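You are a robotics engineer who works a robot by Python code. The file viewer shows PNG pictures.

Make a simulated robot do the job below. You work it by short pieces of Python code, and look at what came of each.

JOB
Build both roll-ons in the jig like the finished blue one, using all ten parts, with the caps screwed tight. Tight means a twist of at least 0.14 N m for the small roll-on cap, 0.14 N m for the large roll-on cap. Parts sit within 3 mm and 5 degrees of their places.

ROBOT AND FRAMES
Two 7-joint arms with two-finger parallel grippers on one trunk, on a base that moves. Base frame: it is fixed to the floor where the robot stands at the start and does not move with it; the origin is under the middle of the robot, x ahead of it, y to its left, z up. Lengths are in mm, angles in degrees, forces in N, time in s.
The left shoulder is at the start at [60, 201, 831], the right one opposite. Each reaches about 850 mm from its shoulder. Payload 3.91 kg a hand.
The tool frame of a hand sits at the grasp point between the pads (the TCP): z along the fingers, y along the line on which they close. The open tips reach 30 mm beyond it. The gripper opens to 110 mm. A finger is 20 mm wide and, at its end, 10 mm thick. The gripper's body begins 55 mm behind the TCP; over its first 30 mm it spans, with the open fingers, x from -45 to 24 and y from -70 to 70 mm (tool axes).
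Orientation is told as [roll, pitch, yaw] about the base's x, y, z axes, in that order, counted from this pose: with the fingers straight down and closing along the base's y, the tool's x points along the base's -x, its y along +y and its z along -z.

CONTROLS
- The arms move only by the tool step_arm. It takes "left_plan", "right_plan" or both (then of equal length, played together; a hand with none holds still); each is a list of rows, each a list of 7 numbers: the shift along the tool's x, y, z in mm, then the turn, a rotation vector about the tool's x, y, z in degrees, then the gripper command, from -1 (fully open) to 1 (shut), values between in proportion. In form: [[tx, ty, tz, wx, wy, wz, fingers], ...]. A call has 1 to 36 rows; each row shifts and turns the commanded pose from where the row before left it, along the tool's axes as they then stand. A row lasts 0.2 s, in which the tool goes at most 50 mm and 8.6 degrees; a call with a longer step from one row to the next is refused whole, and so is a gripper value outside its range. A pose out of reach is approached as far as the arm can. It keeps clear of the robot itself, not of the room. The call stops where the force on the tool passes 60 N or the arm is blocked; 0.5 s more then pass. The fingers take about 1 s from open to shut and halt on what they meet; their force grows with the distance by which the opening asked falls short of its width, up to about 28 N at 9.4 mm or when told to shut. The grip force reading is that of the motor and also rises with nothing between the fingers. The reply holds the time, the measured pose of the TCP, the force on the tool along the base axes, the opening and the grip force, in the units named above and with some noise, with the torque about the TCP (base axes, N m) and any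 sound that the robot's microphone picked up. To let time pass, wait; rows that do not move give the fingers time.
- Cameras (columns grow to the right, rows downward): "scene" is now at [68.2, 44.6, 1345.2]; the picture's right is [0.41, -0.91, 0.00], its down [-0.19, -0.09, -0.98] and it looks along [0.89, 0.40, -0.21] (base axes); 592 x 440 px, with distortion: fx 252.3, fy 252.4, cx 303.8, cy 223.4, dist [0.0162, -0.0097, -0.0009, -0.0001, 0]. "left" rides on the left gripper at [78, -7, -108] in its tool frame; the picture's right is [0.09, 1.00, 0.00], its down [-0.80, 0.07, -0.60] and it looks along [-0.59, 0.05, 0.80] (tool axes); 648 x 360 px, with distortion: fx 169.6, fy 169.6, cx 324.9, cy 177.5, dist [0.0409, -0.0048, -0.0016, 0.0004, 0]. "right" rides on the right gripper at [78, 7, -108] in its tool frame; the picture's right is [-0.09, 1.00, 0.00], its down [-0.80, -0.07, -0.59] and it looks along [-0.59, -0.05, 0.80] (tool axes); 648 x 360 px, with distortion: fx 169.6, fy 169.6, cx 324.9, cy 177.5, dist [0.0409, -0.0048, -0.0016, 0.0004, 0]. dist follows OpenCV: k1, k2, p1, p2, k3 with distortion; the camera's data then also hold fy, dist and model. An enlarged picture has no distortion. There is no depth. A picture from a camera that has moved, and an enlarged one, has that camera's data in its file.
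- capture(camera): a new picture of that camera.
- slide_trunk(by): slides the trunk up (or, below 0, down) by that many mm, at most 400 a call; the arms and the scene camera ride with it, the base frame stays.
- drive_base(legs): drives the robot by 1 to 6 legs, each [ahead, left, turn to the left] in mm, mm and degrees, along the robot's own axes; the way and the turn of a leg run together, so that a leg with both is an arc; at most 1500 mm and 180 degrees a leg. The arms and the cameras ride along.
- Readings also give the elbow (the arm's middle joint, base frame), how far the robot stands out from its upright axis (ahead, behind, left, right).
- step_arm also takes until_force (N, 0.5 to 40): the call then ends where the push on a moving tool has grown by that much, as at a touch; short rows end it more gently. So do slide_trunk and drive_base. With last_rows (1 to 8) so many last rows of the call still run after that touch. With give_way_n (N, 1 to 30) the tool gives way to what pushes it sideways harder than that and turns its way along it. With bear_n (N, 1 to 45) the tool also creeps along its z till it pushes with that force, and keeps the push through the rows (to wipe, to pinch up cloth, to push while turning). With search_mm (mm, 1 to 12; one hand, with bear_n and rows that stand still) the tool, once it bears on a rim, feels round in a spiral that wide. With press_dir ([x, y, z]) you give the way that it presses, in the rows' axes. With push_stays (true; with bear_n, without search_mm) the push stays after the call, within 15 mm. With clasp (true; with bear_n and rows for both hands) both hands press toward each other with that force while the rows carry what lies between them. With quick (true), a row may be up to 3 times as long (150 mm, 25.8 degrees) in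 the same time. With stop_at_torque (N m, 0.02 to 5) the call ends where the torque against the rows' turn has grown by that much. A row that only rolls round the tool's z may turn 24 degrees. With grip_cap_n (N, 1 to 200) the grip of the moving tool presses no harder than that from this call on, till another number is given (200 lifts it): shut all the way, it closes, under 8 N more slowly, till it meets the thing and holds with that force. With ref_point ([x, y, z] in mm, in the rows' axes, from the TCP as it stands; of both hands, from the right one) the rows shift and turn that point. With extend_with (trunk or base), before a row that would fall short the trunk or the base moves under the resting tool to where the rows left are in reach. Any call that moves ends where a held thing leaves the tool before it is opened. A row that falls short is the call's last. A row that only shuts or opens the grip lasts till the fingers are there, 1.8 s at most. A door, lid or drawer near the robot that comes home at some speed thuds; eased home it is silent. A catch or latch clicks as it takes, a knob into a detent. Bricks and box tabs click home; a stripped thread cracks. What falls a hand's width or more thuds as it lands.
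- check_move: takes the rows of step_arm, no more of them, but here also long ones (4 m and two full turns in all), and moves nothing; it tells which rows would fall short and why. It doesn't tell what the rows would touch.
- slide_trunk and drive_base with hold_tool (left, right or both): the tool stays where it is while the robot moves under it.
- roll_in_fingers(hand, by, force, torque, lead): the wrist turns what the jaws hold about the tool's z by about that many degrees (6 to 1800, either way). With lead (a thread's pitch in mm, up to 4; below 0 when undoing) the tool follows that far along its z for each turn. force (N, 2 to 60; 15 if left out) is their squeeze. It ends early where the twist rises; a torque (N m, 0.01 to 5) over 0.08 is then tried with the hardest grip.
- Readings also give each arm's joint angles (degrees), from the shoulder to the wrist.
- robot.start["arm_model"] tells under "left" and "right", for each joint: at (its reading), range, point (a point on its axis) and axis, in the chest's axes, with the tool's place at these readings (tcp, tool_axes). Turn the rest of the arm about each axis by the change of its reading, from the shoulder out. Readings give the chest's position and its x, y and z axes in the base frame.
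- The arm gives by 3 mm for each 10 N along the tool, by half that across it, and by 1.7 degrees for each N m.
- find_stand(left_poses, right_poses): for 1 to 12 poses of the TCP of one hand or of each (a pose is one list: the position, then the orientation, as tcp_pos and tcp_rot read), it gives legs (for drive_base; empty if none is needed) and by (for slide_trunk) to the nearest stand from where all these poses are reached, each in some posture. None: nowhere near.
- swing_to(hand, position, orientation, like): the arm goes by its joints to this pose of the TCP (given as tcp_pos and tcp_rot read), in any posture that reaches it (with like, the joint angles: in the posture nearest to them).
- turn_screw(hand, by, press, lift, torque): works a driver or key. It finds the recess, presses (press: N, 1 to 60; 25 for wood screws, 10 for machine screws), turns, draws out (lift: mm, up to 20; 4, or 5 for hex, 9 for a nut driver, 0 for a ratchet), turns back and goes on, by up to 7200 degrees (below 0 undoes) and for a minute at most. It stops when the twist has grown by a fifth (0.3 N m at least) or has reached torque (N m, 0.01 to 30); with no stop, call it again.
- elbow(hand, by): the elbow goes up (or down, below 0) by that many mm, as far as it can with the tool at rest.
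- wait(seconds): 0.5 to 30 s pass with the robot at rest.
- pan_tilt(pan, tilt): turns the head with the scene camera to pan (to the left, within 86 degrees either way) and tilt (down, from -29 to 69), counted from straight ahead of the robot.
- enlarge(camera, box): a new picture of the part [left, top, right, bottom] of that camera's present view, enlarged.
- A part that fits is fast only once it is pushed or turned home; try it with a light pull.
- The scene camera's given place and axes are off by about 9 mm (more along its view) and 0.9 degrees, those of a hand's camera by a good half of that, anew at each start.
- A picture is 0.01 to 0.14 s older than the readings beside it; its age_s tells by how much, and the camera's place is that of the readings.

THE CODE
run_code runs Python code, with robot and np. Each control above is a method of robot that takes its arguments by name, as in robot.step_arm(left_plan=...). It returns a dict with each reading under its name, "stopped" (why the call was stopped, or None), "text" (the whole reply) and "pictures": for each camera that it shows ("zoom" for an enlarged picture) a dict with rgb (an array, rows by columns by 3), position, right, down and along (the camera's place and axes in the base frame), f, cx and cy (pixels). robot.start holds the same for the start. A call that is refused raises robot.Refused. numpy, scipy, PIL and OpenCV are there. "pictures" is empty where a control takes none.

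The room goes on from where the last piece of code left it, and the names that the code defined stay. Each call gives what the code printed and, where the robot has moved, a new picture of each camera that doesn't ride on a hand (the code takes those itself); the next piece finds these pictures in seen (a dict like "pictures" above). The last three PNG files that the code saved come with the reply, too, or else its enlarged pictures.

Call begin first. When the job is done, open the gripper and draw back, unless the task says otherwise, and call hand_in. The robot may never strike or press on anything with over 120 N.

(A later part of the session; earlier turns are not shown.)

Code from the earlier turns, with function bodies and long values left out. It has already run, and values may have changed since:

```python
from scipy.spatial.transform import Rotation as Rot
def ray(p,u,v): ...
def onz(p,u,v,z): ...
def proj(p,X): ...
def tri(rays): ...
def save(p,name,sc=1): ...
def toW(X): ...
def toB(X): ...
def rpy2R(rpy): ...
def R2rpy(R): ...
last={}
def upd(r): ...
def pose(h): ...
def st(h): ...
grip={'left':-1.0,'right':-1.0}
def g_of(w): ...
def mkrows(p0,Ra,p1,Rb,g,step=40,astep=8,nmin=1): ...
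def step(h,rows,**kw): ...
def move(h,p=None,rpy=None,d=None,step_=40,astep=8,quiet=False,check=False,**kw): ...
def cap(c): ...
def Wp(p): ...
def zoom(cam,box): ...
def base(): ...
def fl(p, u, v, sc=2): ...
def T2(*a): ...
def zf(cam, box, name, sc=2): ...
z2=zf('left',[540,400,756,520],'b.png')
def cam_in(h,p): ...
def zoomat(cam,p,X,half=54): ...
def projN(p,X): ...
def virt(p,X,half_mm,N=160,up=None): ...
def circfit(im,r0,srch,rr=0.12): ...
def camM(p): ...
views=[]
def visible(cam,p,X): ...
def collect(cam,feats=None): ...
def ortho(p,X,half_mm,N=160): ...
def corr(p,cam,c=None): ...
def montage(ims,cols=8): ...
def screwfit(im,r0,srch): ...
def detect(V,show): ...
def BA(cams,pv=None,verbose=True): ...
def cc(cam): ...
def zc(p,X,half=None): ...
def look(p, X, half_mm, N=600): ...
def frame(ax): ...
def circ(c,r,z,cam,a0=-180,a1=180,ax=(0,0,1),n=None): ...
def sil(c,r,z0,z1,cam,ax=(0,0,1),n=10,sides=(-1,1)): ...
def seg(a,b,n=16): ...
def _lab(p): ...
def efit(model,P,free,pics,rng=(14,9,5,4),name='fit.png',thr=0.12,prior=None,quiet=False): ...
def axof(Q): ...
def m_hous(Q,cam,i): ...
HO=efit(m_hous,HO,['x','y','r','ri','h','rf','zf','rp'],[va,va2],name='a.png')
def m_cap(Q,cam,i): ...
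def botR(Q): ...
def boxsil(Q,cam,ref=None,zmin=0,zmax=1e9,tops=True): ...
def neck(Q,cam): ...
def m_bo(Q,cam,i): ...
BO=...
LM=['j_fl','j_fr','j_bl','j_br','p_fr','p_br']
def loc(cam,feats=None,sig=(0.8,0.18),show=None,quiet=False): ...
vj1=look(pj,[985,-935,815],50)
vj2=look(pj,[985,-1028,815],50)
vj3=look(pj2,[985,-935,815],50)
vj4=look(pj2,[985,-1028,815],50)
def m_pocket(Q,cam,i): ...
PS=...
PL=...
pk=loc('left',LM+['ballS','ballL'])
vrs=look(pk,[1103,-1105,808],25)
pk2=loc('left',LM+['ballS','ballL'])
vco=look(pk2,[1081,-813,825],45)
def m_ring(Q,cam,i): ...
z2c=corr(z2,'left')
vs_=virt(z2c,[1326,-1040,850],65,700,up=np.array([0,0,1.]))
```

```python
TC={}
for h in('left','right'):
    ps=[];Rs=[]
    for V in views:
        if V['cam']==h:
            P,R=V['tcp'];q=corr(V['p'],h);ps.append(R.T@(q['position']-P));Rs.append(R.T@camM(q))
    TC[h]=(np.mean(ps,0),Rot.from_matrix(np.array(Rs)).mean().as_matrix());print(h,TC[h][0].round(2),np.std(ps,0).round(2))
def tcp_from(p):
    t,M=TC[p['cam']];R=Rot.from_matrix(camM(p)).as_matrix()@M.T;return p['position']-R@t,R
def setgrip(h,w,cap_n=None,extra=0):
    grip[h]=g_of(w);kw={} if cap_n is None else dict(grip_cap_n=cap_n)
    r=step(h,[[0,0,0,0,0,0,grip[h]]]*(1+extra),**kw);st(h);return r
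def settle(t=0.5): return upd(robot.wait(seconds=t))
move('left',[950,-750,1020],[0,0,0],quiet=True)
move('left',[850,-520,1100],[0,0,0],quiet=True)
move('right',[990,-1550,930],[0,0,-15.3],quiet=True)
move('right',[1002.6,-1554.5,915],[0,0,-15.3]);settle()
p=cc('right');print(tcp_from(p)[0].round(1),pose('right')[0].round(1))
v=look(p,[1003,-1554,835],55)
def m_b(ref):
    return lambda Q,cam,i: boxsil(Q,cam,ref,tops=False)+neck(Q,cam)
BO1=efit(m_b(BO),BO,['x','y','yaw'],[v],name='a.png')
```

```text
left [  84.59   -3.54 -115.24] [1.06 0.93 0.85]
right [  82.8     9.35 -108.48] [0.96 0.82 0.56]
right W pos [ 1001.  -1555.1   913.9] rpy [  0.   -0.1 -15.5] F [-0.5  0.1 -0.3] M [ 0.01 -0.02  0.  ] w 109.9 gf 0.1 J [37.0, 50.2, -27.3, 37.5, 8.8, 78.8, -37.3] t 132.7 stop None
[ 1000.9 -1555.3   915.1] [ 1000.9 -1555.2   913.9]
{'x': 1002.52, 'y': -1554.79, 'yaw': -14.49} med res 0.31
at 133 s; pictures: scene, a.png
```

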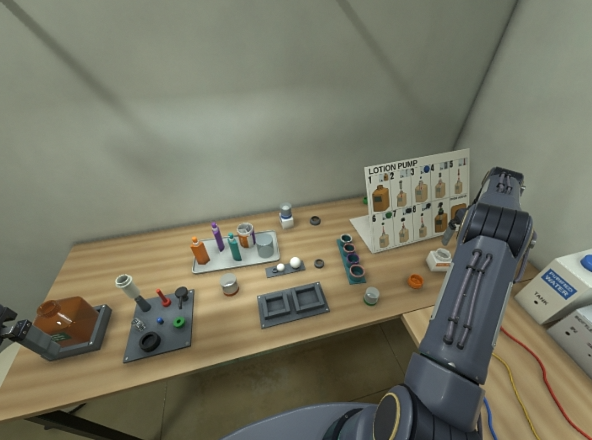

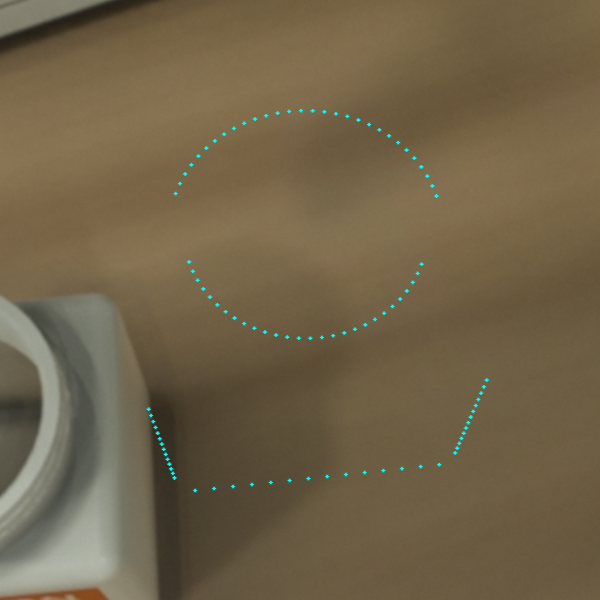

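```python
print(last['text'])
save(p['rgb'][::-1,::-1],'a.png',2)
settle(1.0)
p=cc('right')
v=look(p,[985,-1495,835],60);save(v,'b.png')
s=cc('scene');z=zoom('scene',[330,190,490,310]);save(z,'c.png',2)
```

```text
time: 133.2
left_tcp_pos: [685.3, 724.4, 1100.8]
left_tcp_rot: [0.1, -0.1, 77.8]
left_contact_force: [-0.5, -0.5, 0.8]
left_mean force: [-0.13, 0.08, -0.38]
left_moment: [-0.01, 0.03, 0.01]
left_grip_width: 109.5
left_grip_force: 0.1
left_joint angles: [-4.3, -11.0, -15.1, 103.3, -22.6, 83.8, -8.9]
left_elbow: [668.5, 412.1, 1339.9]
right_tcp_pos: [1729.3, 655.7, 913.9]
right_tcp_rot: [0.0, -0.1, 62.5]
right_contact_force: [0.0, -0.1, 0.3]
right_mean force: [-0.29, -0.01, 0.14]
right_moment: [-0.02, 0.03, 0.06]
right_grip_width: 109.9
right_grip_force: 0.1
right_joint angles: [37.0, 50.2, -27.3, 37.5, 8.8, 78.9, -37.3]
right_elbow: [1450.1, 520.2, 1181.9]
trunk travel left (down, up): [-474.0, 116.0]
robot x, y, heading: [981.0, 352.2, 77.9]
stands out: [507.0, 287.0, 437.0, 738.0]
chest position: [981.1, 351.3, 1029.7]
chest axes: [[0.209, 0.9779, -0.0014], [-0.9779, 0.209, 0.0007], [0.001, 0.0012, 1.0]]
head pan, tilt: [-14.9, 42.0]
at 134 s; pictures: scene, a.png, b.png, c.png
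```

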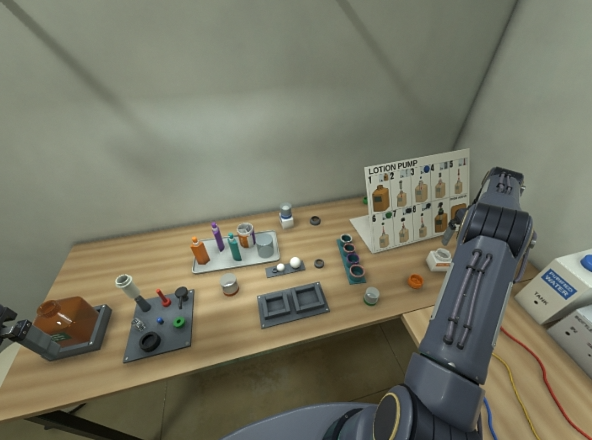

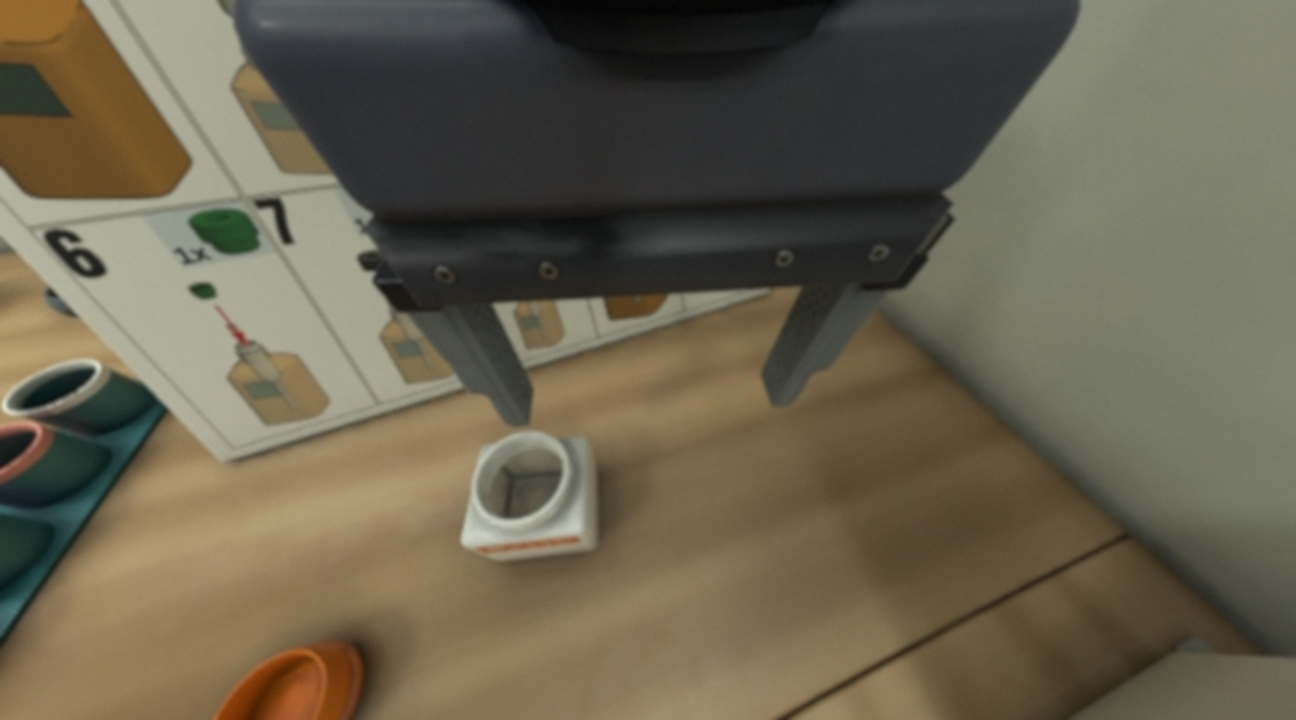

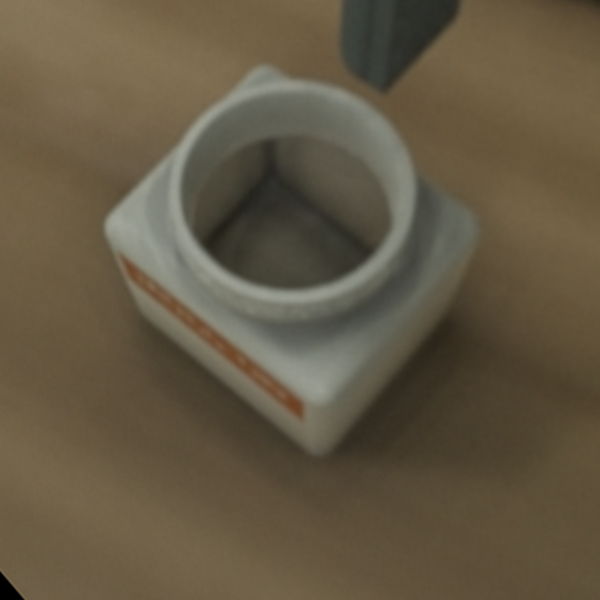

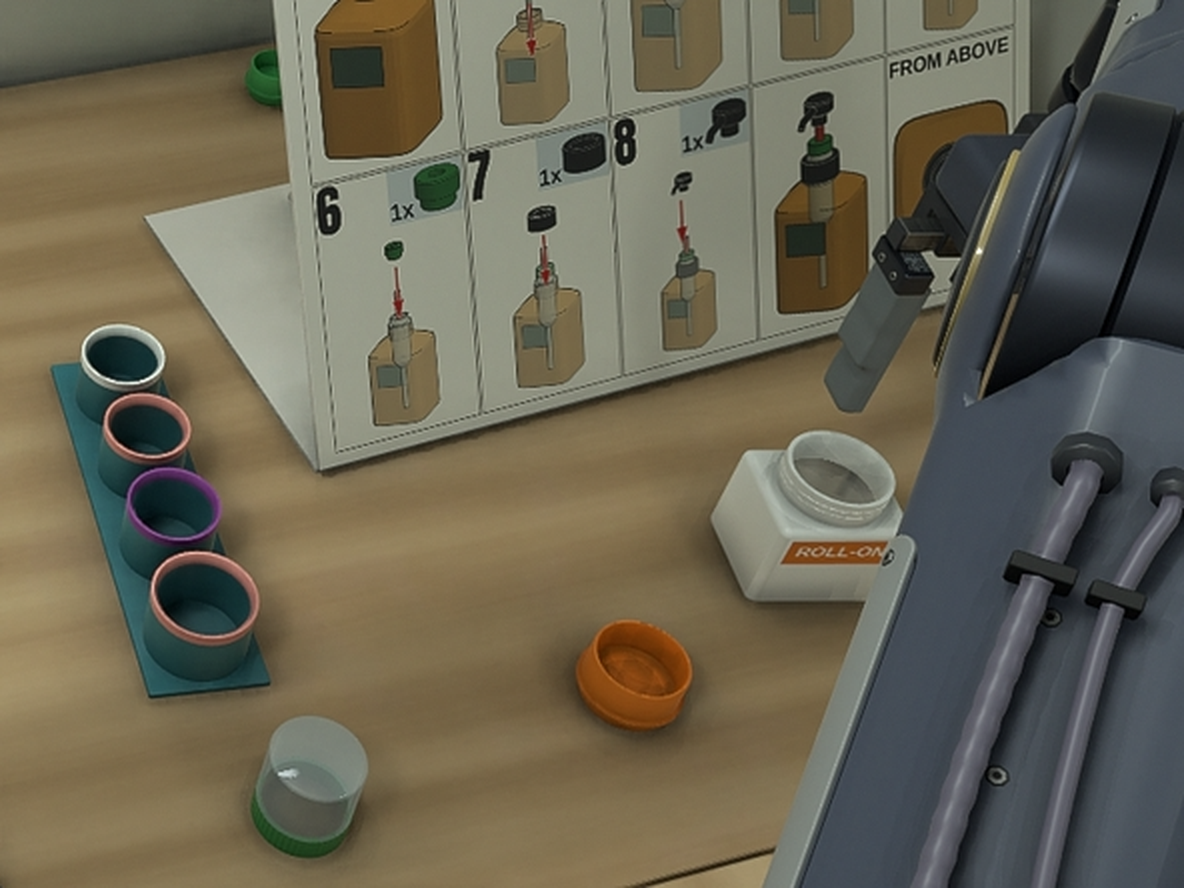

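```python
X=onz(v,293,193,864);print(X)
B=dict(BO,x=X[0],y=X[1])
B=efit(m_b(B),B,['x','y','yaw'],[v],name=None)
move('right',[B['x'],B['y'],912],[0,0,B['yaw']]);settle()
p=cc('right');v=look(p,[B['x'],B['y'],835],55)
B=efit(m_b(B),B,['x','y','yaw'],[v],name='a.png');print(tcp_from(p)[0].round(1),pose('right')[0].round(1))
```

```text
[  993.06247124 -1489.97328646   864.        ]
{'x': 993.97, 'y': -1489.18, 'yaw': -15.07} med res 0.3
right W pos [  994.2 -1487.1   912.5] rpy [ -0.2  -0.1 -15. ] F [ 0.6 -0.1  0.1] M [0.02 0.01 0.02] w 109.9 gf 0.1 J [26.9, 40.6, -28.9, 60.4, 5.2, 67.2, -33.6] t 135.1 stop None
{'x': 994.85, 'y': -1487.77, 'yaw': -14.98} med res 0.25
[  995.7 -1487.8   912.4] [  994.2 -1487.3   912.9]
at 136 s; pictures: scene, a.png
```

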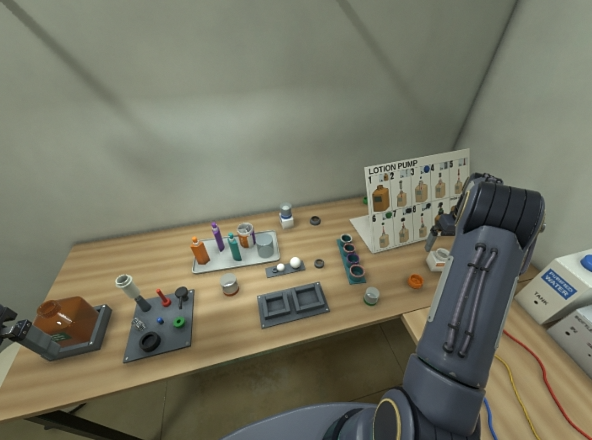

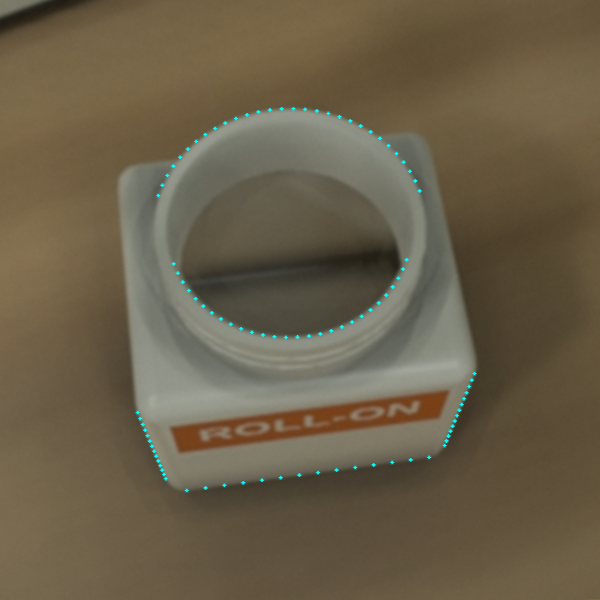

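```python
def rel(h,d,dyaw=0,step_=20,quiet=True,**kw):
    p0,Ra=pose(h);Rb=Rot.from_euler('z',dyaw,degrees=True).as_matrix()@Ra
    return move(h,p0+np.array(d,float),Rb,step_=step_,quiet=quiet,**kw)
r=rel('right',[-0.8,0,859-912.6],step_=8,until_force=5,quiet=False)
p=cc('right');v=look(p,[B['x'],B['y'],835],55)
B=efit(m_b(B),B,['x','y','yaw'],[v],name='a.png');T=tcp_from(p)[0];print(T.round(1),pose('right')[0].round(1))
if abs(B['x']-T[0])<3 and abs(B['y']-T[1])<3 and not r['stopped']:
    setgrip('right',0,cap_n=18,extra=1)
    p=cc('right');save(p['rgb'][::-1,::-1],'b.png',2)
```

```text
right W pos [  994.  -1487.9   858.4] rpy [ -0.1  -0.1 -15. ] F [ 0.9 -0.1 -0.7] M [ 0.   -0.02  0.  ] w 109.9 gf 0.1 J [28.2, 45.2, -29.5, 62.4, 8.1, 61.0, -35.3] t 138.1 stop None
{'x': 994.24, 'y': -1489.07, 'yaw': -14.47} med res 0.32
[  994.9 -1489.1   858.8] [  994.  -1487.9   858.4]
right W pos [  993.6 -1488.4   858.9] rpy [  0.    0.3 -15.1] F [-0.4 -0.4  0. ] M [ 0.   -0.02 -0.02] w 56.9 gf 16.0 J [28.4, 45.4, -29.6, 61.8, 8.0, 61.9, -35.2] t 140.9 stop None
at 141 s; pictures: scene, a.png, b.png
```

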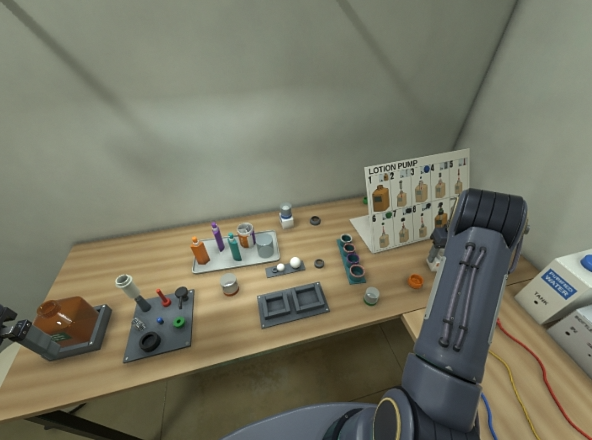

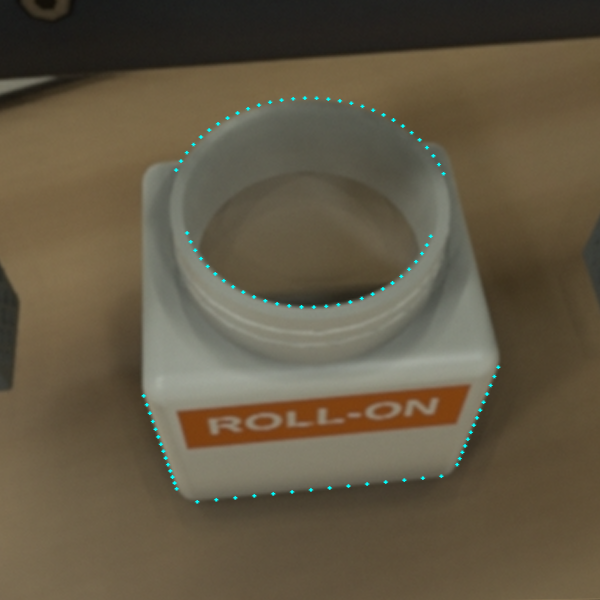

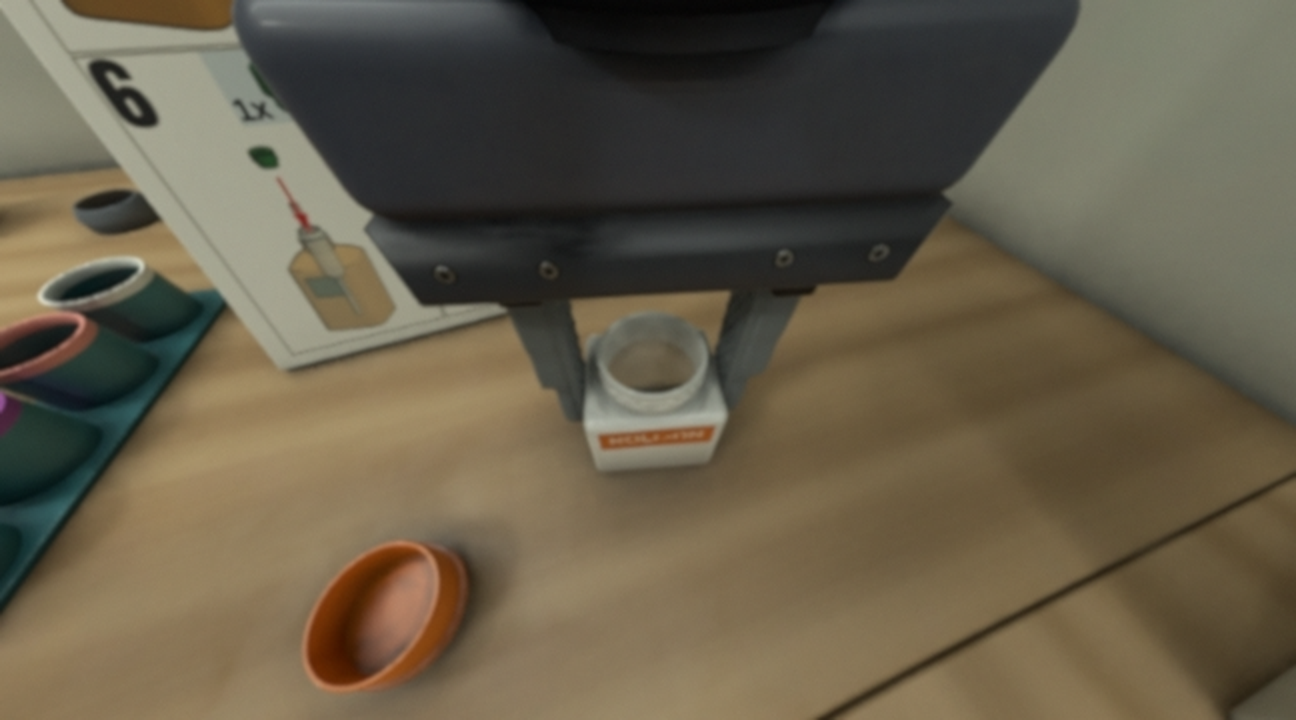

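```python
rel('right',[0,0,110],step_=25)
move('right',[985.5,-1030.2,968],[0,0,-0.8],step_=30,quiet=True)
move('right',[985.5,-1030.2,893],[0,0,-0.8],step_=20);settle()
p=loc('right',LM+['ballS','ballL']);T,R=tcp_from(p);print(T.round(2),R2rpy(R).round(2))
B=dict(B,x=T[0]-0.6,y=T[1],z=T[2]-58.4,yaw=-0.35)
v=look(p,[B['x'],B['y'],B['z']+35],55)
B=efit(m_b(B),B,['x','y','z','yaw'],[v],name='a.png',prior=dict(z=0.1))
print(PL)
```

```text
right W pos [  986.2 -1033.3   891.7] rpy [-0.3 -0.2 -0.8] F [ 0.3 -0.   0.1] M [-0.03 -0.06  0.02] w 56.9 gf 15.6 J [-28.8, 35.1, -22.7, 107.0, -10.5, 43.6, 18.0] t 147.8 stop None
right loc ['j_fl', 'j_fr', 'p_br'] [ 1.1   0.84  0.16  0.05 -0.1  -0.1 ] rms 0.018
[  987.18 -1032.94   891.54] [-0.38 -0.21 -0.8 ]
{'x': 987.19, 'y': -1033.7, 'z': 831.95, 'yaw': -0.53} med res 0.28
{'x': 985.0075930382422, 'y': -1030.1851990540038, 'z': 824.4896685712357, 'yaw': -0.3672535308319414, 'a': 27.553338604564146, 'b': 31.451681333925766, 'w': 9.683643538525477}
at 148 s; pictures: scene, a.png
```

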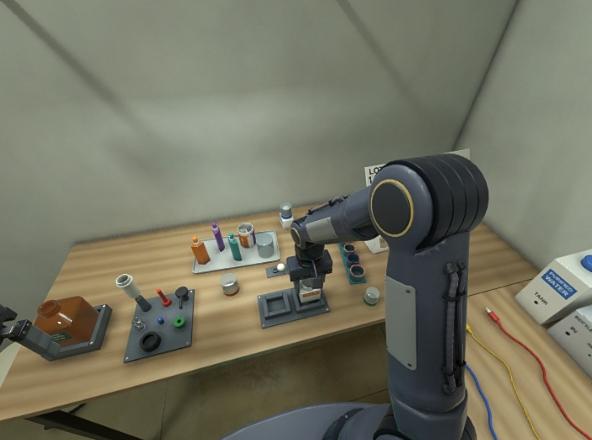

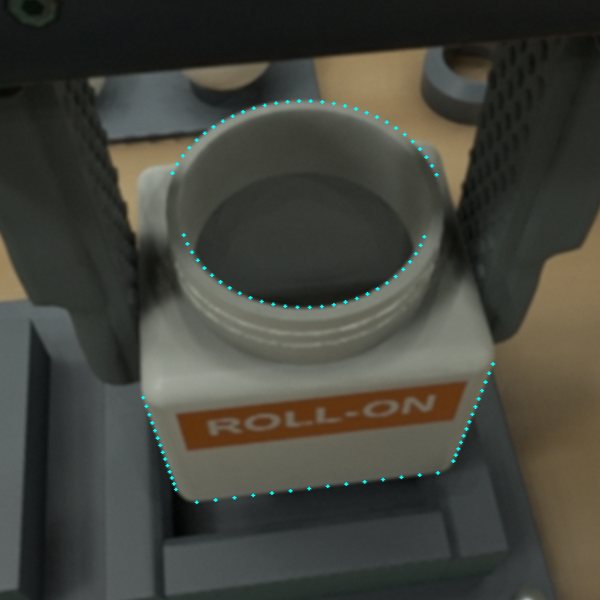

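```python
def meas_bot(h,B,dz,name='a.png'):
    p=loc(h,LM+['ballS','ballL']);T,R=tcp_from(p)
    B=dict(B,x=T[0]-0.2,y=T[1]-0.3,z=T[2]-dz)
    v=look(p,[B['x'],B['y'],B['z']+35],55)
    B=efit(m_b(B),B,['x','y','z','yaw'],[v],name=name,prior=dict(z=0.1));print('tcp',T.round(2),R2rpy(R).round(2));return B
rel('right',[PL['x']-B['x'],PL['y']-B['y'],-3],dyaw=0.15);settle()
B=meas_bot('right',B,59)
e=np.array([PL['x']-B['x'],PL['y']-B['y']]);print(e)
if np.abs(e).max()<1.5:
    rel('right',[e[0],e[1],0])
    r=rel('right',[0,0,-30],step_=2,until_force=4,quiet=False)
    B=meas_bot('right',B,59,'b.png')
```

```text
right loc ['j_fl', 'j_fr', 'p_br'] [ 0.91  0.74  0.05  0.02 -0.01 -0.  ] rms 0.022
{'x': 984.77, 'y': -1030.41, 'z': 829.19, 'yaw': -0.45} med res 0.25
tcp [  984.73 -1029.77   888.87] [ 0.1  -0.24 -0.28]
[0.23492384 0.22616494]
STOPPED stopped in row 14 (right hand): the force on the tool changed by as much as was asked; the commanded pose now lies on the row's line, as far along as the tool got
right W pos [  983.6 -1030.4   866. ] rpy [ 0.1 -0.2 -0.4] F [ 0.6  0.  -0.7] M [ 0.01  0.02 -0.03] w 56.9 gf 15.6 J [-27.3, 38.3, -22.0, 108.1, -10.0, 39.2, 17.6] t 152.8 stop stopped in row 14 (right hand): the force on the tool changed by as much as was asked; the commanded pose now lies on the row's line, as far along as the tool got
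right loc ['j_fl', 'j_fr', 'p_br'] [-0.19 -0.26 -0.83  0.13 -0.06 -0.01] rms 0.008
{'x': 984.98, 'y': -1029.91, 'z': 806.3, 'yaw': -0.71} med res 0.26
tcp [  984.94 -1029.18   866.06] [ 0.   -0.08 -0.35]
at 153 s; pictures: scene, a.png, b.png
```

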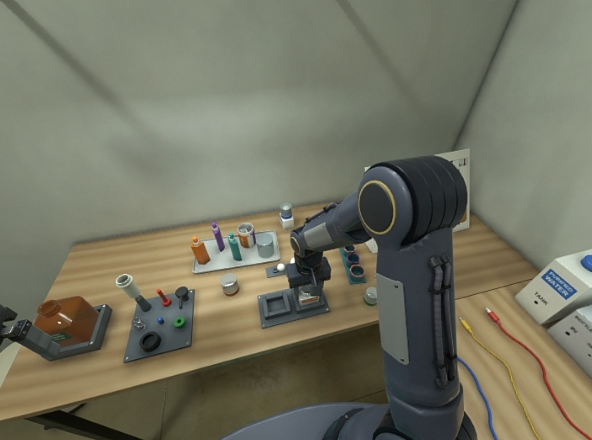

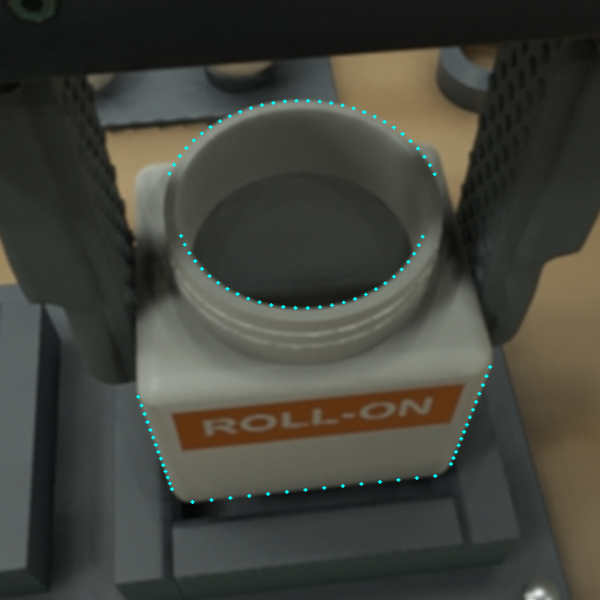

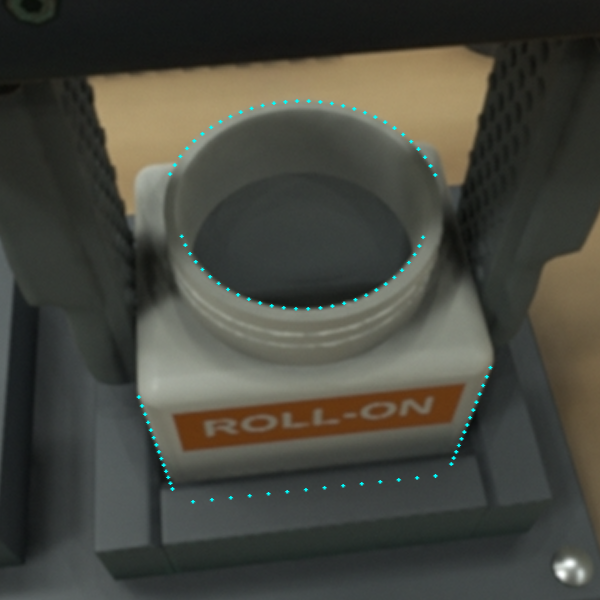

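```python
setgrip('right',75)
rel('right',[0,0,80],step_=20)
move('right',[952.5,-1376.5,940],[0,0,0],step_=35,quiet=True)
move('right',[952.5,-1376.5,875],[0,0,0],step_=20);settle()
def m_hous2(Q,cam,i):
    c=[Q['x'],Q['y'],Q['z']];ax=axof(Q)
    return [circ(c,Q['r'],Q['h'],cam,100,260,ax),circ(c,Q['ri'],Q['h'],cam,-70,70,ax),circ(c,Q['rf'],Q['zf'],cam,-80,80,ax)]
p=cc('right');T,R=tcp_from(p);v=look(p,[952.5,-1376.5,815],32)
Hh_=dict(HO,r=19.8,ri=18.5,h=24.5,rf=21.7,zf=8)
Hh_=efit(m_hous2,Hh_,['x','y'],[v],name=None,rng=(25,15,9,5))
Hh_=efit(m_hous2,Hh_,['x','y','r','ri','rf','zf'],[v],name='a.png',rng=(6,5,4));print(T.round(2),R2rpy(R).round(2))
```

```text
right W pos [  984.1 -1030.2   865.9] rpy [-0.  -0.1 -0.4] F [-0.7 -0.   0.6] M [ 0.01  0.   -0.01] w 75.3 gf 0.0 J [-27.3, 38.4, -21.9, 107.9, -10.0, 39.4, 17.6] t 153.6 stop None
right W pos [  952.6 -1376.8   873.3] rpy [ 0.   0.1 -0.1] F [-0.1 -0.1 -0.4] M [ 0.01 -0.01  0.04] w 75.3 gf 0.0 J [17.0, 30.1, -27.2, 91.8, -2.8, 48.1, -37.8] t 159.4 stop None
{'x': 951.29, 'y': -1376.08} med res 0.71
{'x': 951.45, 'y': -1376.06, 'r': 19.7, 'ri': 18.0, 'rf': 21.65, 'zf': 6.9} med res 0.21
[  952.71 -1378.64   873.21] [ 0.1   0.16 -0.1 ]
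at 160 s; pictures: scene, a.png
```

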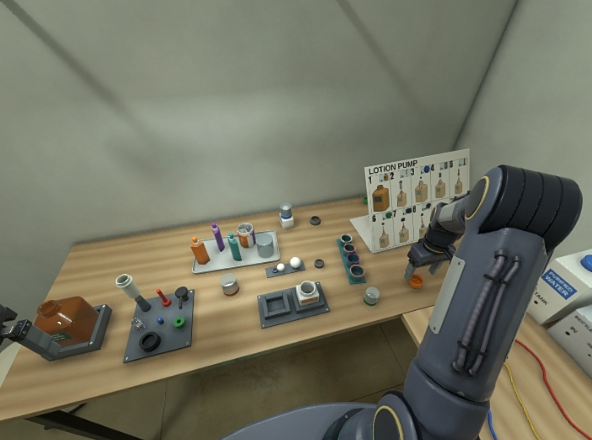

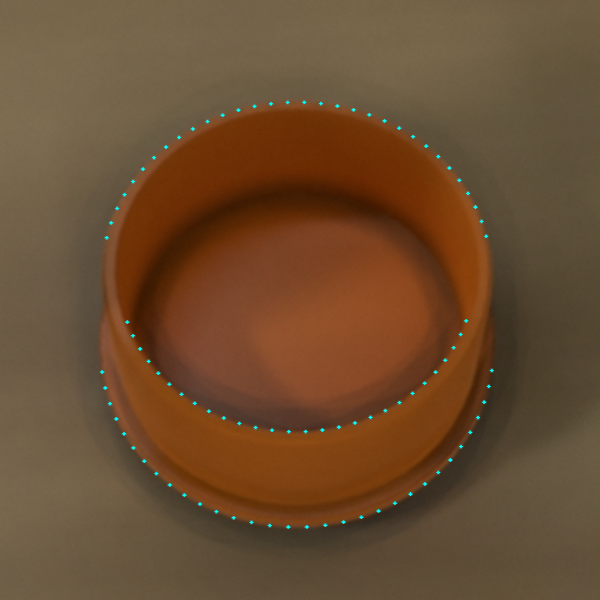

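```python
HO=Hh_
r=rel('right',[HO['x']-T[0],HO['y']-T[1],841.3-873.3],step_=8,until_force=5);settle()
p=cc('right');T,R=tcp_from(p);v=look(p,[HO['x'],HO['y'],815],32)
Hh_=efit(m_hous2,HO,['x','y'],[v],name='a.png',rng=(25,15,9,5));print(T.round(2),R2rpy(R).round(2));st('right')
if abs(Hh_['x']-T[0])<1.5 and abs(Hh_['y']-T[1])<2.5:
    setgrip('right',0,cap_n=22,extra=1)
    p=cc('right');T,R=tcp_from(p);v=look(p,[HO['x'],HO['y'],815],32)
    Hh_=efit(m_hous2,Hh_,['x','y'],[v],name='b.png',rng=(25,15,9,5));print(T.round(2),R2rpy(R).round(2))
```

```text
{'x': 952.3, 'y': -1375.44} med res 0.25
[  952.84 -1375.06   841.23] [ 0.14  0.15 -0.02]
right W pos [  951.8 -1374.    841.5] rpy [ 0.   0.1 -0.1] F [ 1.2  0.1 -0.6] M [-0.01 -0.04  0.07] w 75.3 gf 0.1 J [17.6, 33.6, -27.8, 93.0, -0.4, 43.6, -39.4] t 162.2 stop None
right W pos [  951.9 -1374.2   841.8] rpy [ 0.   0.  -0.1] F [ 1.1 -0.2  3.2] M [-0.01 -0.02 -0.02] w 39.0 gf 22.0 J [17.7, 33.6, -27.8, 93.0, -0.4, 43.4, -39.4] t 163.7 stop None
{'x': 951.78, 'y': -1374.95} med res 0.52
[  952.4  -1374.28   842.11] [ 0.12  0.01 -0.07]
at 164 s; pictures: scene, a.png, b.png
```

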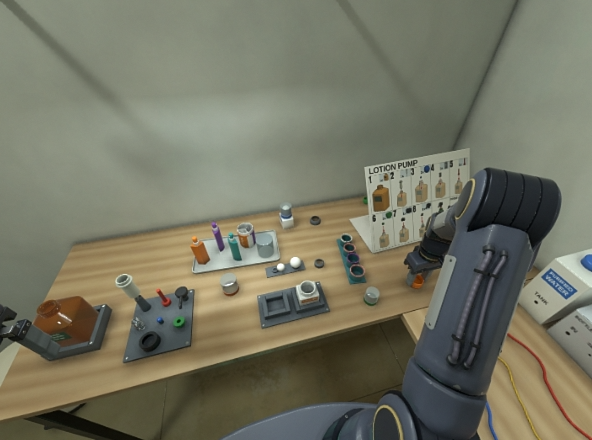

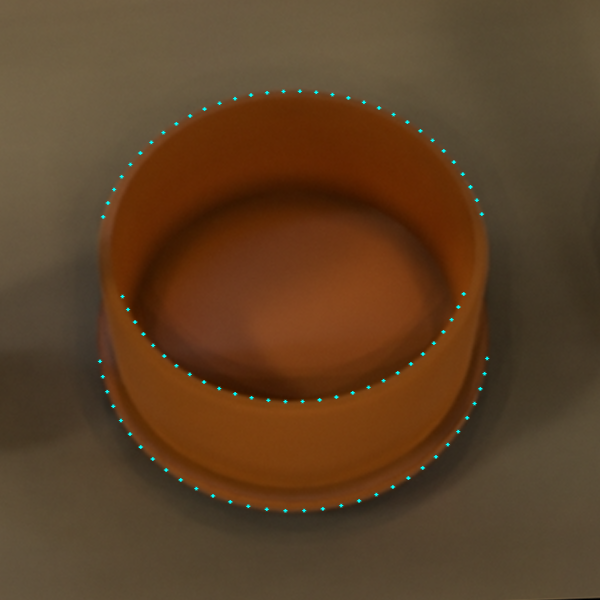

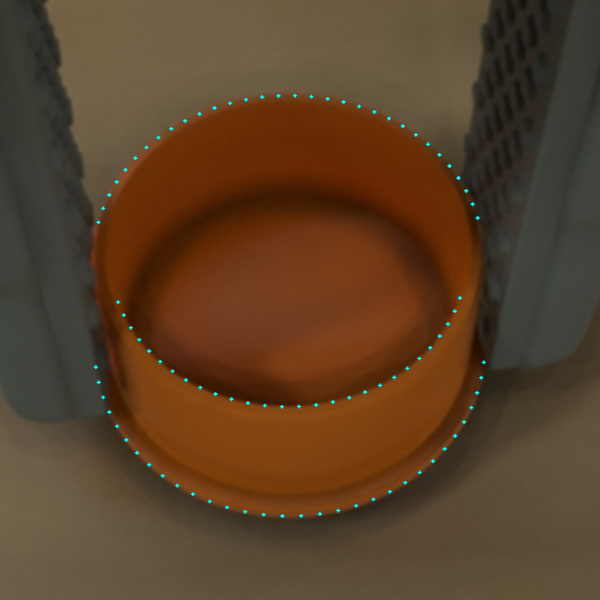

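```python
rel('right',[0,0,110],step_=25)
move('right',[985.5,-1030,951],[0,0,0],step_=30,quiet=True)
move('right',[985.5,-1029.3,920],[0,0,0],step_=15)
move('left',[985,-800,1020],[0,-45,-90],quiet=True)
move('left',[985,-890,915],[0,-45,-90]);settle()
pr=loc('right',LM+['ballS','ballL']);T,R=tcp_from(pr);print(T.round(2),R2rpy(R).round(2))
pl=loc('left',LM+['ballS','ballL']);save(pl['rgb'][::-1,::-1],'a.png',2)
vr=look(pr,[985,-1030,878],38);vl=look(pl,[985,-1030,878],38)
save(np.hstack([vr['rgb'],vl['rgb']]),'b.png')
```

```text
right W pos [  984.6 -1028.3   919.7] rpy [-0.2  0.1  0. ] F [-0.3  0.  -0.5] M [ 0.    0.03 -0.04] w 39.0 gf 21.9 J [-29.8, 31.8, -21.4, 105.6, -11.7, 49.0, 19.0] t 169.6 stop None
left W pos [ 984.2 -890.4  914.4] rpy [ -0.2 -45.1 -90. ] F [0.6 0.1 0.7] M [-0.01 -0.02 -0.01] w 109.5 gf 0.0 J [-11.4, 38.0, -1.9, 108.0, 44.4, 38.5, -116.6] t 174.5 stop None
right loc ['j_fl', 'j_fr', 'p_br'] [ 1.66  1.16  0.76  0.04 -0.16 -0.12] rms 0.036
[  985.57 -1029.06   919.75] [-0.28  0.07 -0.13]
left loc ['j_fl', 'j_bl', 'ballS', 'ballL'] [ 0.21 -1.29  0.93 -0.02  0.11  0.01] rms 0.036
at 175 s; pictures: scene, a.png, b.png
```

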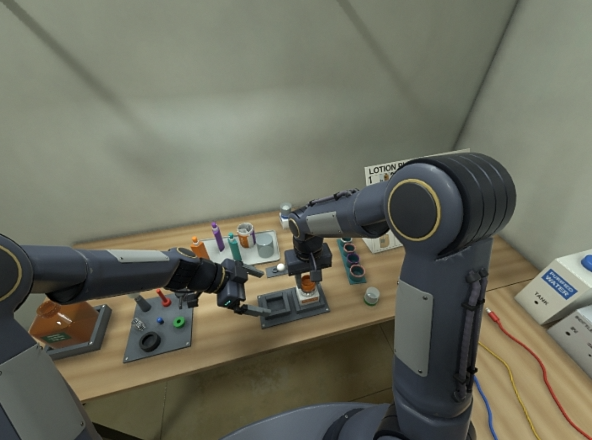

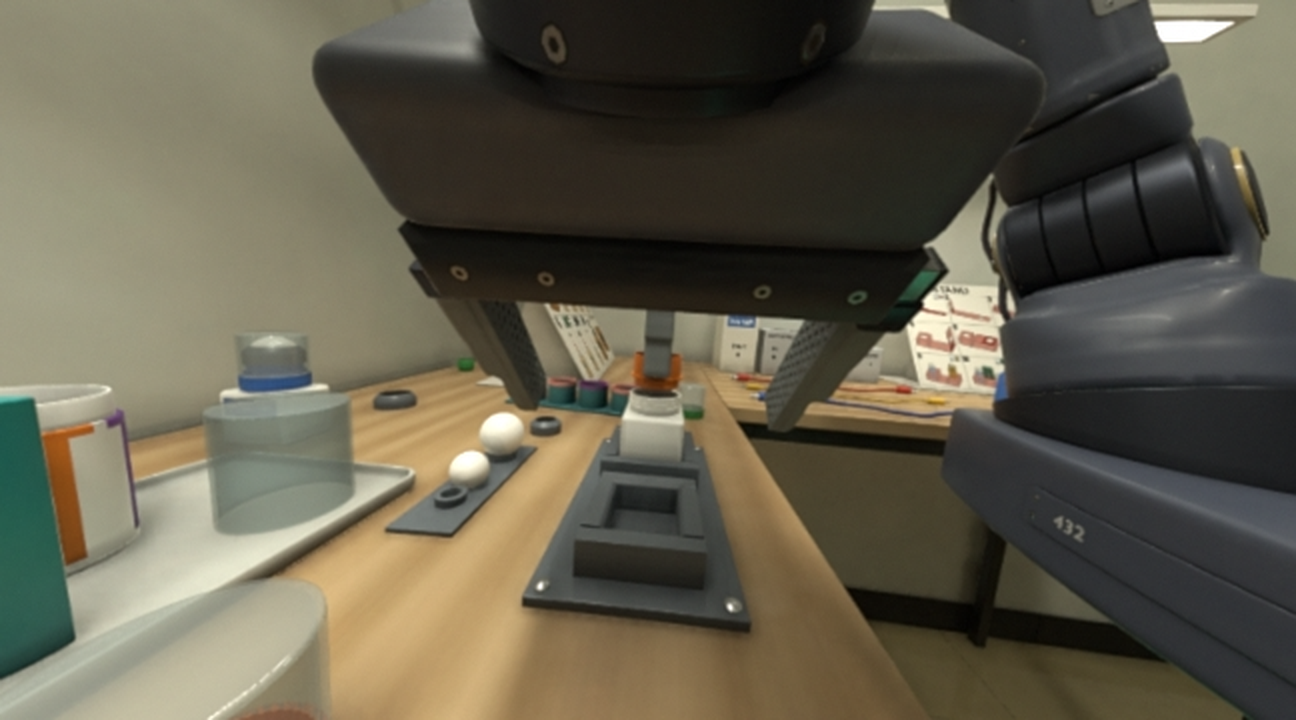

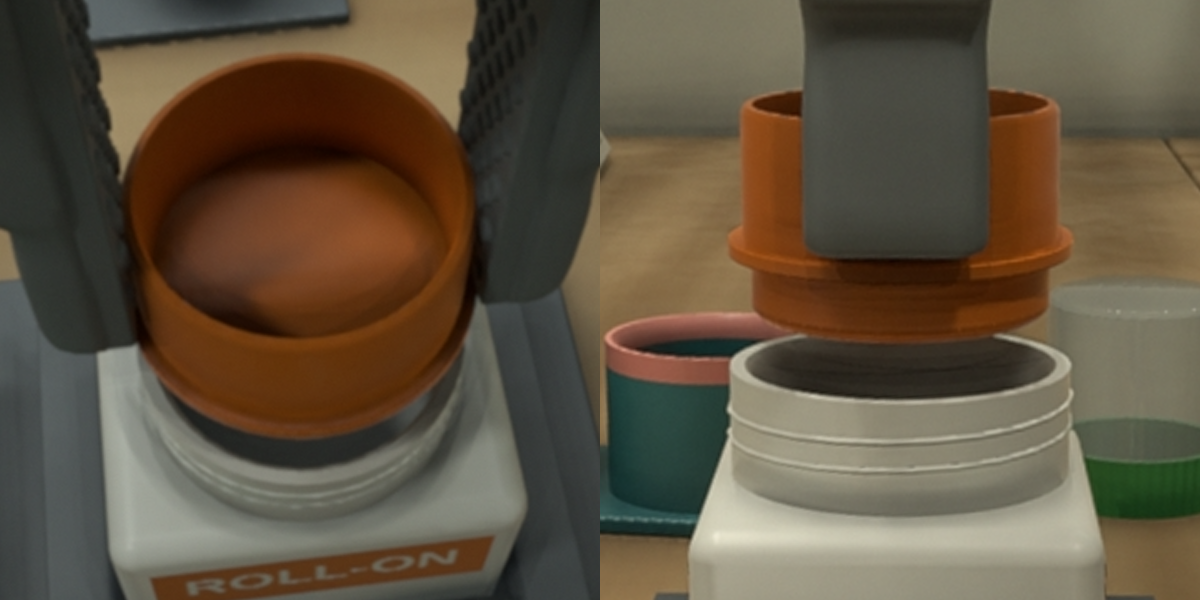

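```python
def m_hh(Q,cam,i):
    c=[Q['x'],Q['y'],Q['z']];ax=axof(Q)
    if i==0: return [circ(c,Q['r'],Q['h'],cam,110,250,ax),circ(c,Q['ri'],Q['h'],cam,-70,70,ax),circ(c,Q['rf'],Q['zf'],cam,-60,60,ax)]
    return sil(c,Q['r'],Q['zf']+5,Q['h']-2,cam,ax)+sil(c,Q['rp'],1.5,Q['zf']-2,cam,ax,n=6)+[circ(c,Q['r'],Q['h'],cam,110,145,ax),circ(c,Q['r'],Q['h'],cam,-145,-110,ax),circ(c,Q['rp']-0.5,0,cam,-60,60,ax)]
Hq=dict(Hh_,x=T[0]-0.5,y=T[1]-0.5,z=T[2]-41.6,rp=18.8,tx=0,ty=0)
Hq=efit(m_hh,Hq,['x','y','z'],[vr,vl],name=None,rng=(14,9,5))
Hq=efit(m_hh,Hq,['x','y','z','tx','r','ri','rp','rf','zf','h'],[vr,vl],name='a.png',rng=(5,4,4))
def m_nk(Q,cam,i):
    R=botR(Q);c=[Q['x'],Q['y'],Q['z']]
    if i==0: return boxsil(Q,cam,B,zmin=25,tops=False)+[circ(c,Q['ri'],Q['h'],cam,-55,55)]
    return [circ(c,Q['ri'],Q['h'],cam,-120,120)]+sil(c,Q['r'],Q['h']-3,Q['h']-0.5,cam,n=4)+sil(c,Q['r'],Q['hb']+1,Q['hb']+4,cam,n=4)+boxsil(Q,cam,B,zmin=35,tops=False)
Bq=efit(m_nk,dict(B,z=806),['x','y','z','r','ri'],[vr,vl],name='b.png',rng=(10,7,5,4))
```

```text
{'x': 984.94, 'y': -1029.85, 'z': 877.99} med res 0.6
{'x': 984.93, 'y': -1029.86, 'z': 877.76, 'tx': 0.15, 'r': 19.6, 'ri': 18.15, 'rp': 18.68, 'rf': 21.72, 'zf': 6.91, 'h': 24.96} med res 0.37
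{'x': 984.91, 'y': -1030.12, 'z': 806.04, 'r': 21.65, 'ri': 19.69} med res 0.25
at 175 s; pictures: a.png, b.png
```

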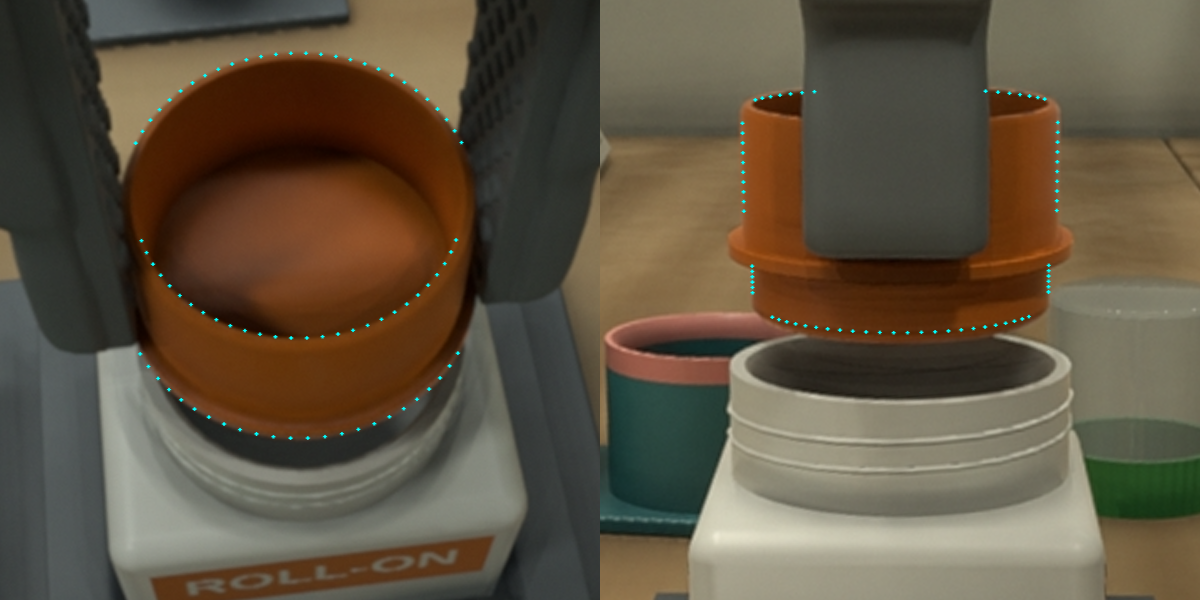

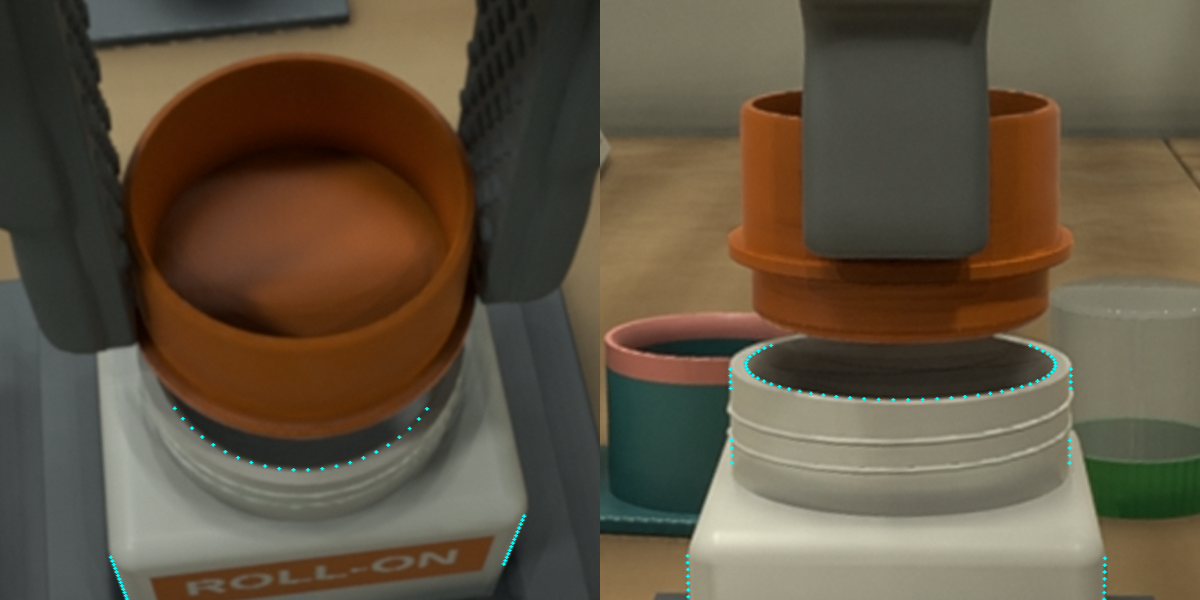

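```python
def msg(r):
    t=r['text'].split('\n');keep=[x for x in t if not any(x.startswith(k) for k in('time','left_','right_','trunk','robot x','stands','chest','head','left joints','right joints'))]
    if keep: print('MSG:',keep)
def side(X,half=38,name='a.png',cam='left'):
    p=cc(cam);v=look(p,X,half);
    if name: save(v,name)
    return v
r=rel('right',[0,-0.25,-18],step_=1.0,until_force=5,quiet=False);msg(r)
v=side([985,-1030,872])
```

```text
STOPPED stopped in row 19 (right hand): the force on the tool changed by as much as was asked; the commanded pose now lies on the row's line, as far along as the tool got
right W pos [  985.4 -1028.8   905.4] rpy [-0.2  0.1  0. ] F [ 0.9 -0.3 -0.6] M [-0.02 -0.02  0.01] w 39.0 gf 21.6 J [-29.1, 33.4, -21.3, 106.2, -11.6, 46.6, 19.0] t 179.3 stop stopped in row 19 (right hand): the force on the tool changed by as much as was asked; the commanded pose now lies on the row's line, as far along as the tool got
MSG: ['heard: snap', "stopped in row 19 (right hand): the force on the tool changed by as much as was asked; the commanded pose now lies on the row's line, as far along as the tool got"]
at 179 s; pictures: scene, a.png
```

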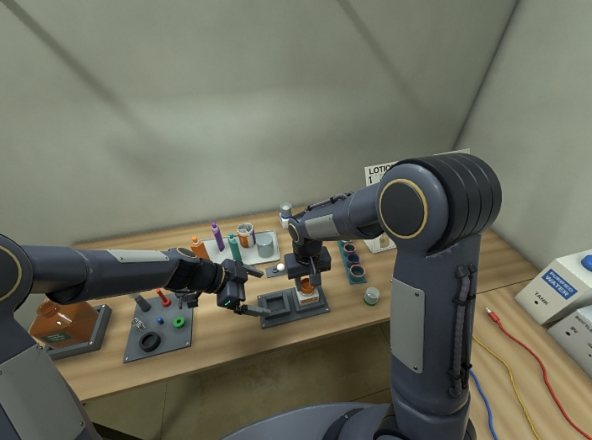

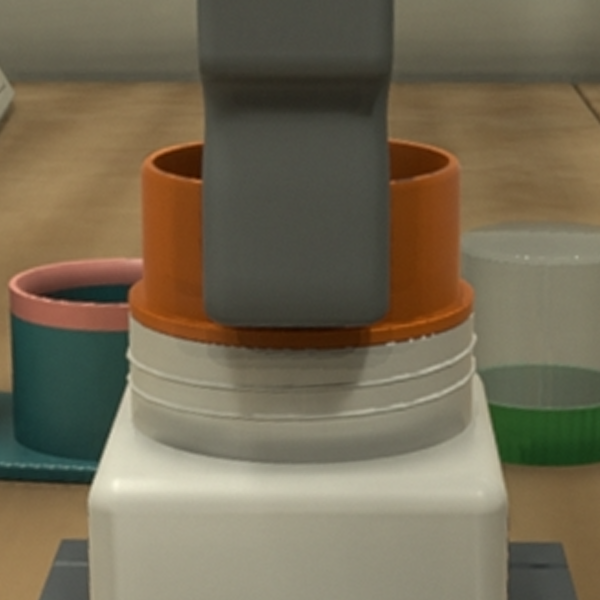

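```python
r=step('right',[[0,0,0,0,0,0,1]]*6,bear_n=15);msg(r);st('right');print(r.get('right_mean force'))
v1=side([985,-1030,872],name=None)
r=rel('right',[0,0,5],step_=1.5,quiet=False);msg(r)
v2=side([985,-1030,872],name=None)
r=rel('right',[0,0,-9],step_=1,until_force=4,quiet=False);msg(r)
save(np.hstack([v1['rgb'],v2['rgb']]),'a.png')
```

```text
right W pos [  985.6 -1029.1   904.9] rpy [-0.1 -0.1 -0.2] F [-2.1 -1.3 13.2] M [0.05 0.06 0.03] w 39.0 gf 22.0 J [-28.8, 33.5, -21.2, 106.1, -11.5, 46.6, 18.8] t 180.7 stop None
[1.38, -2.19, 14.35]
right W pos [  985.5 -1029.1   905.1] rpy [-0.1  0.  -0.2] F [-1.5 -1.3  1.7] M [0.03 0.01 0.03] w 39.0 gf 22.1 J [-28.9, 33.4, -21.2, 106.2, -11.5, 46.6, 18.9] t 181.6 stop None
STOPPED stopped in row 3 (right hand): the force on the tool changed by as much as was asked; the commanded pose now lies on the row's line, as far along as the tool got
right W pos [  985.4 -1028.8   905.4] rpy [-0.2  0.  -0.1] F [ 0.5  0.  -0.6] M [-0.04  0.02  0.01] w 39.0 gf 22.0 J [-29.1, 33.4, -21.3, 106.2, -11.6, 46.7, 19.1] t 182.8 stop stopped in row 3 (right hand): the force on the tool changed by as much as was asked; the commanded pose now lies on the row's line, as far along as the tool got
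MSG: ["stopped in row 3 (right hand): the force on the tool changed by as much as was asked; the commanded pose now lies on the row's line, as far along as the tool got"]
at 183 s; pictures: scene, a.png
```

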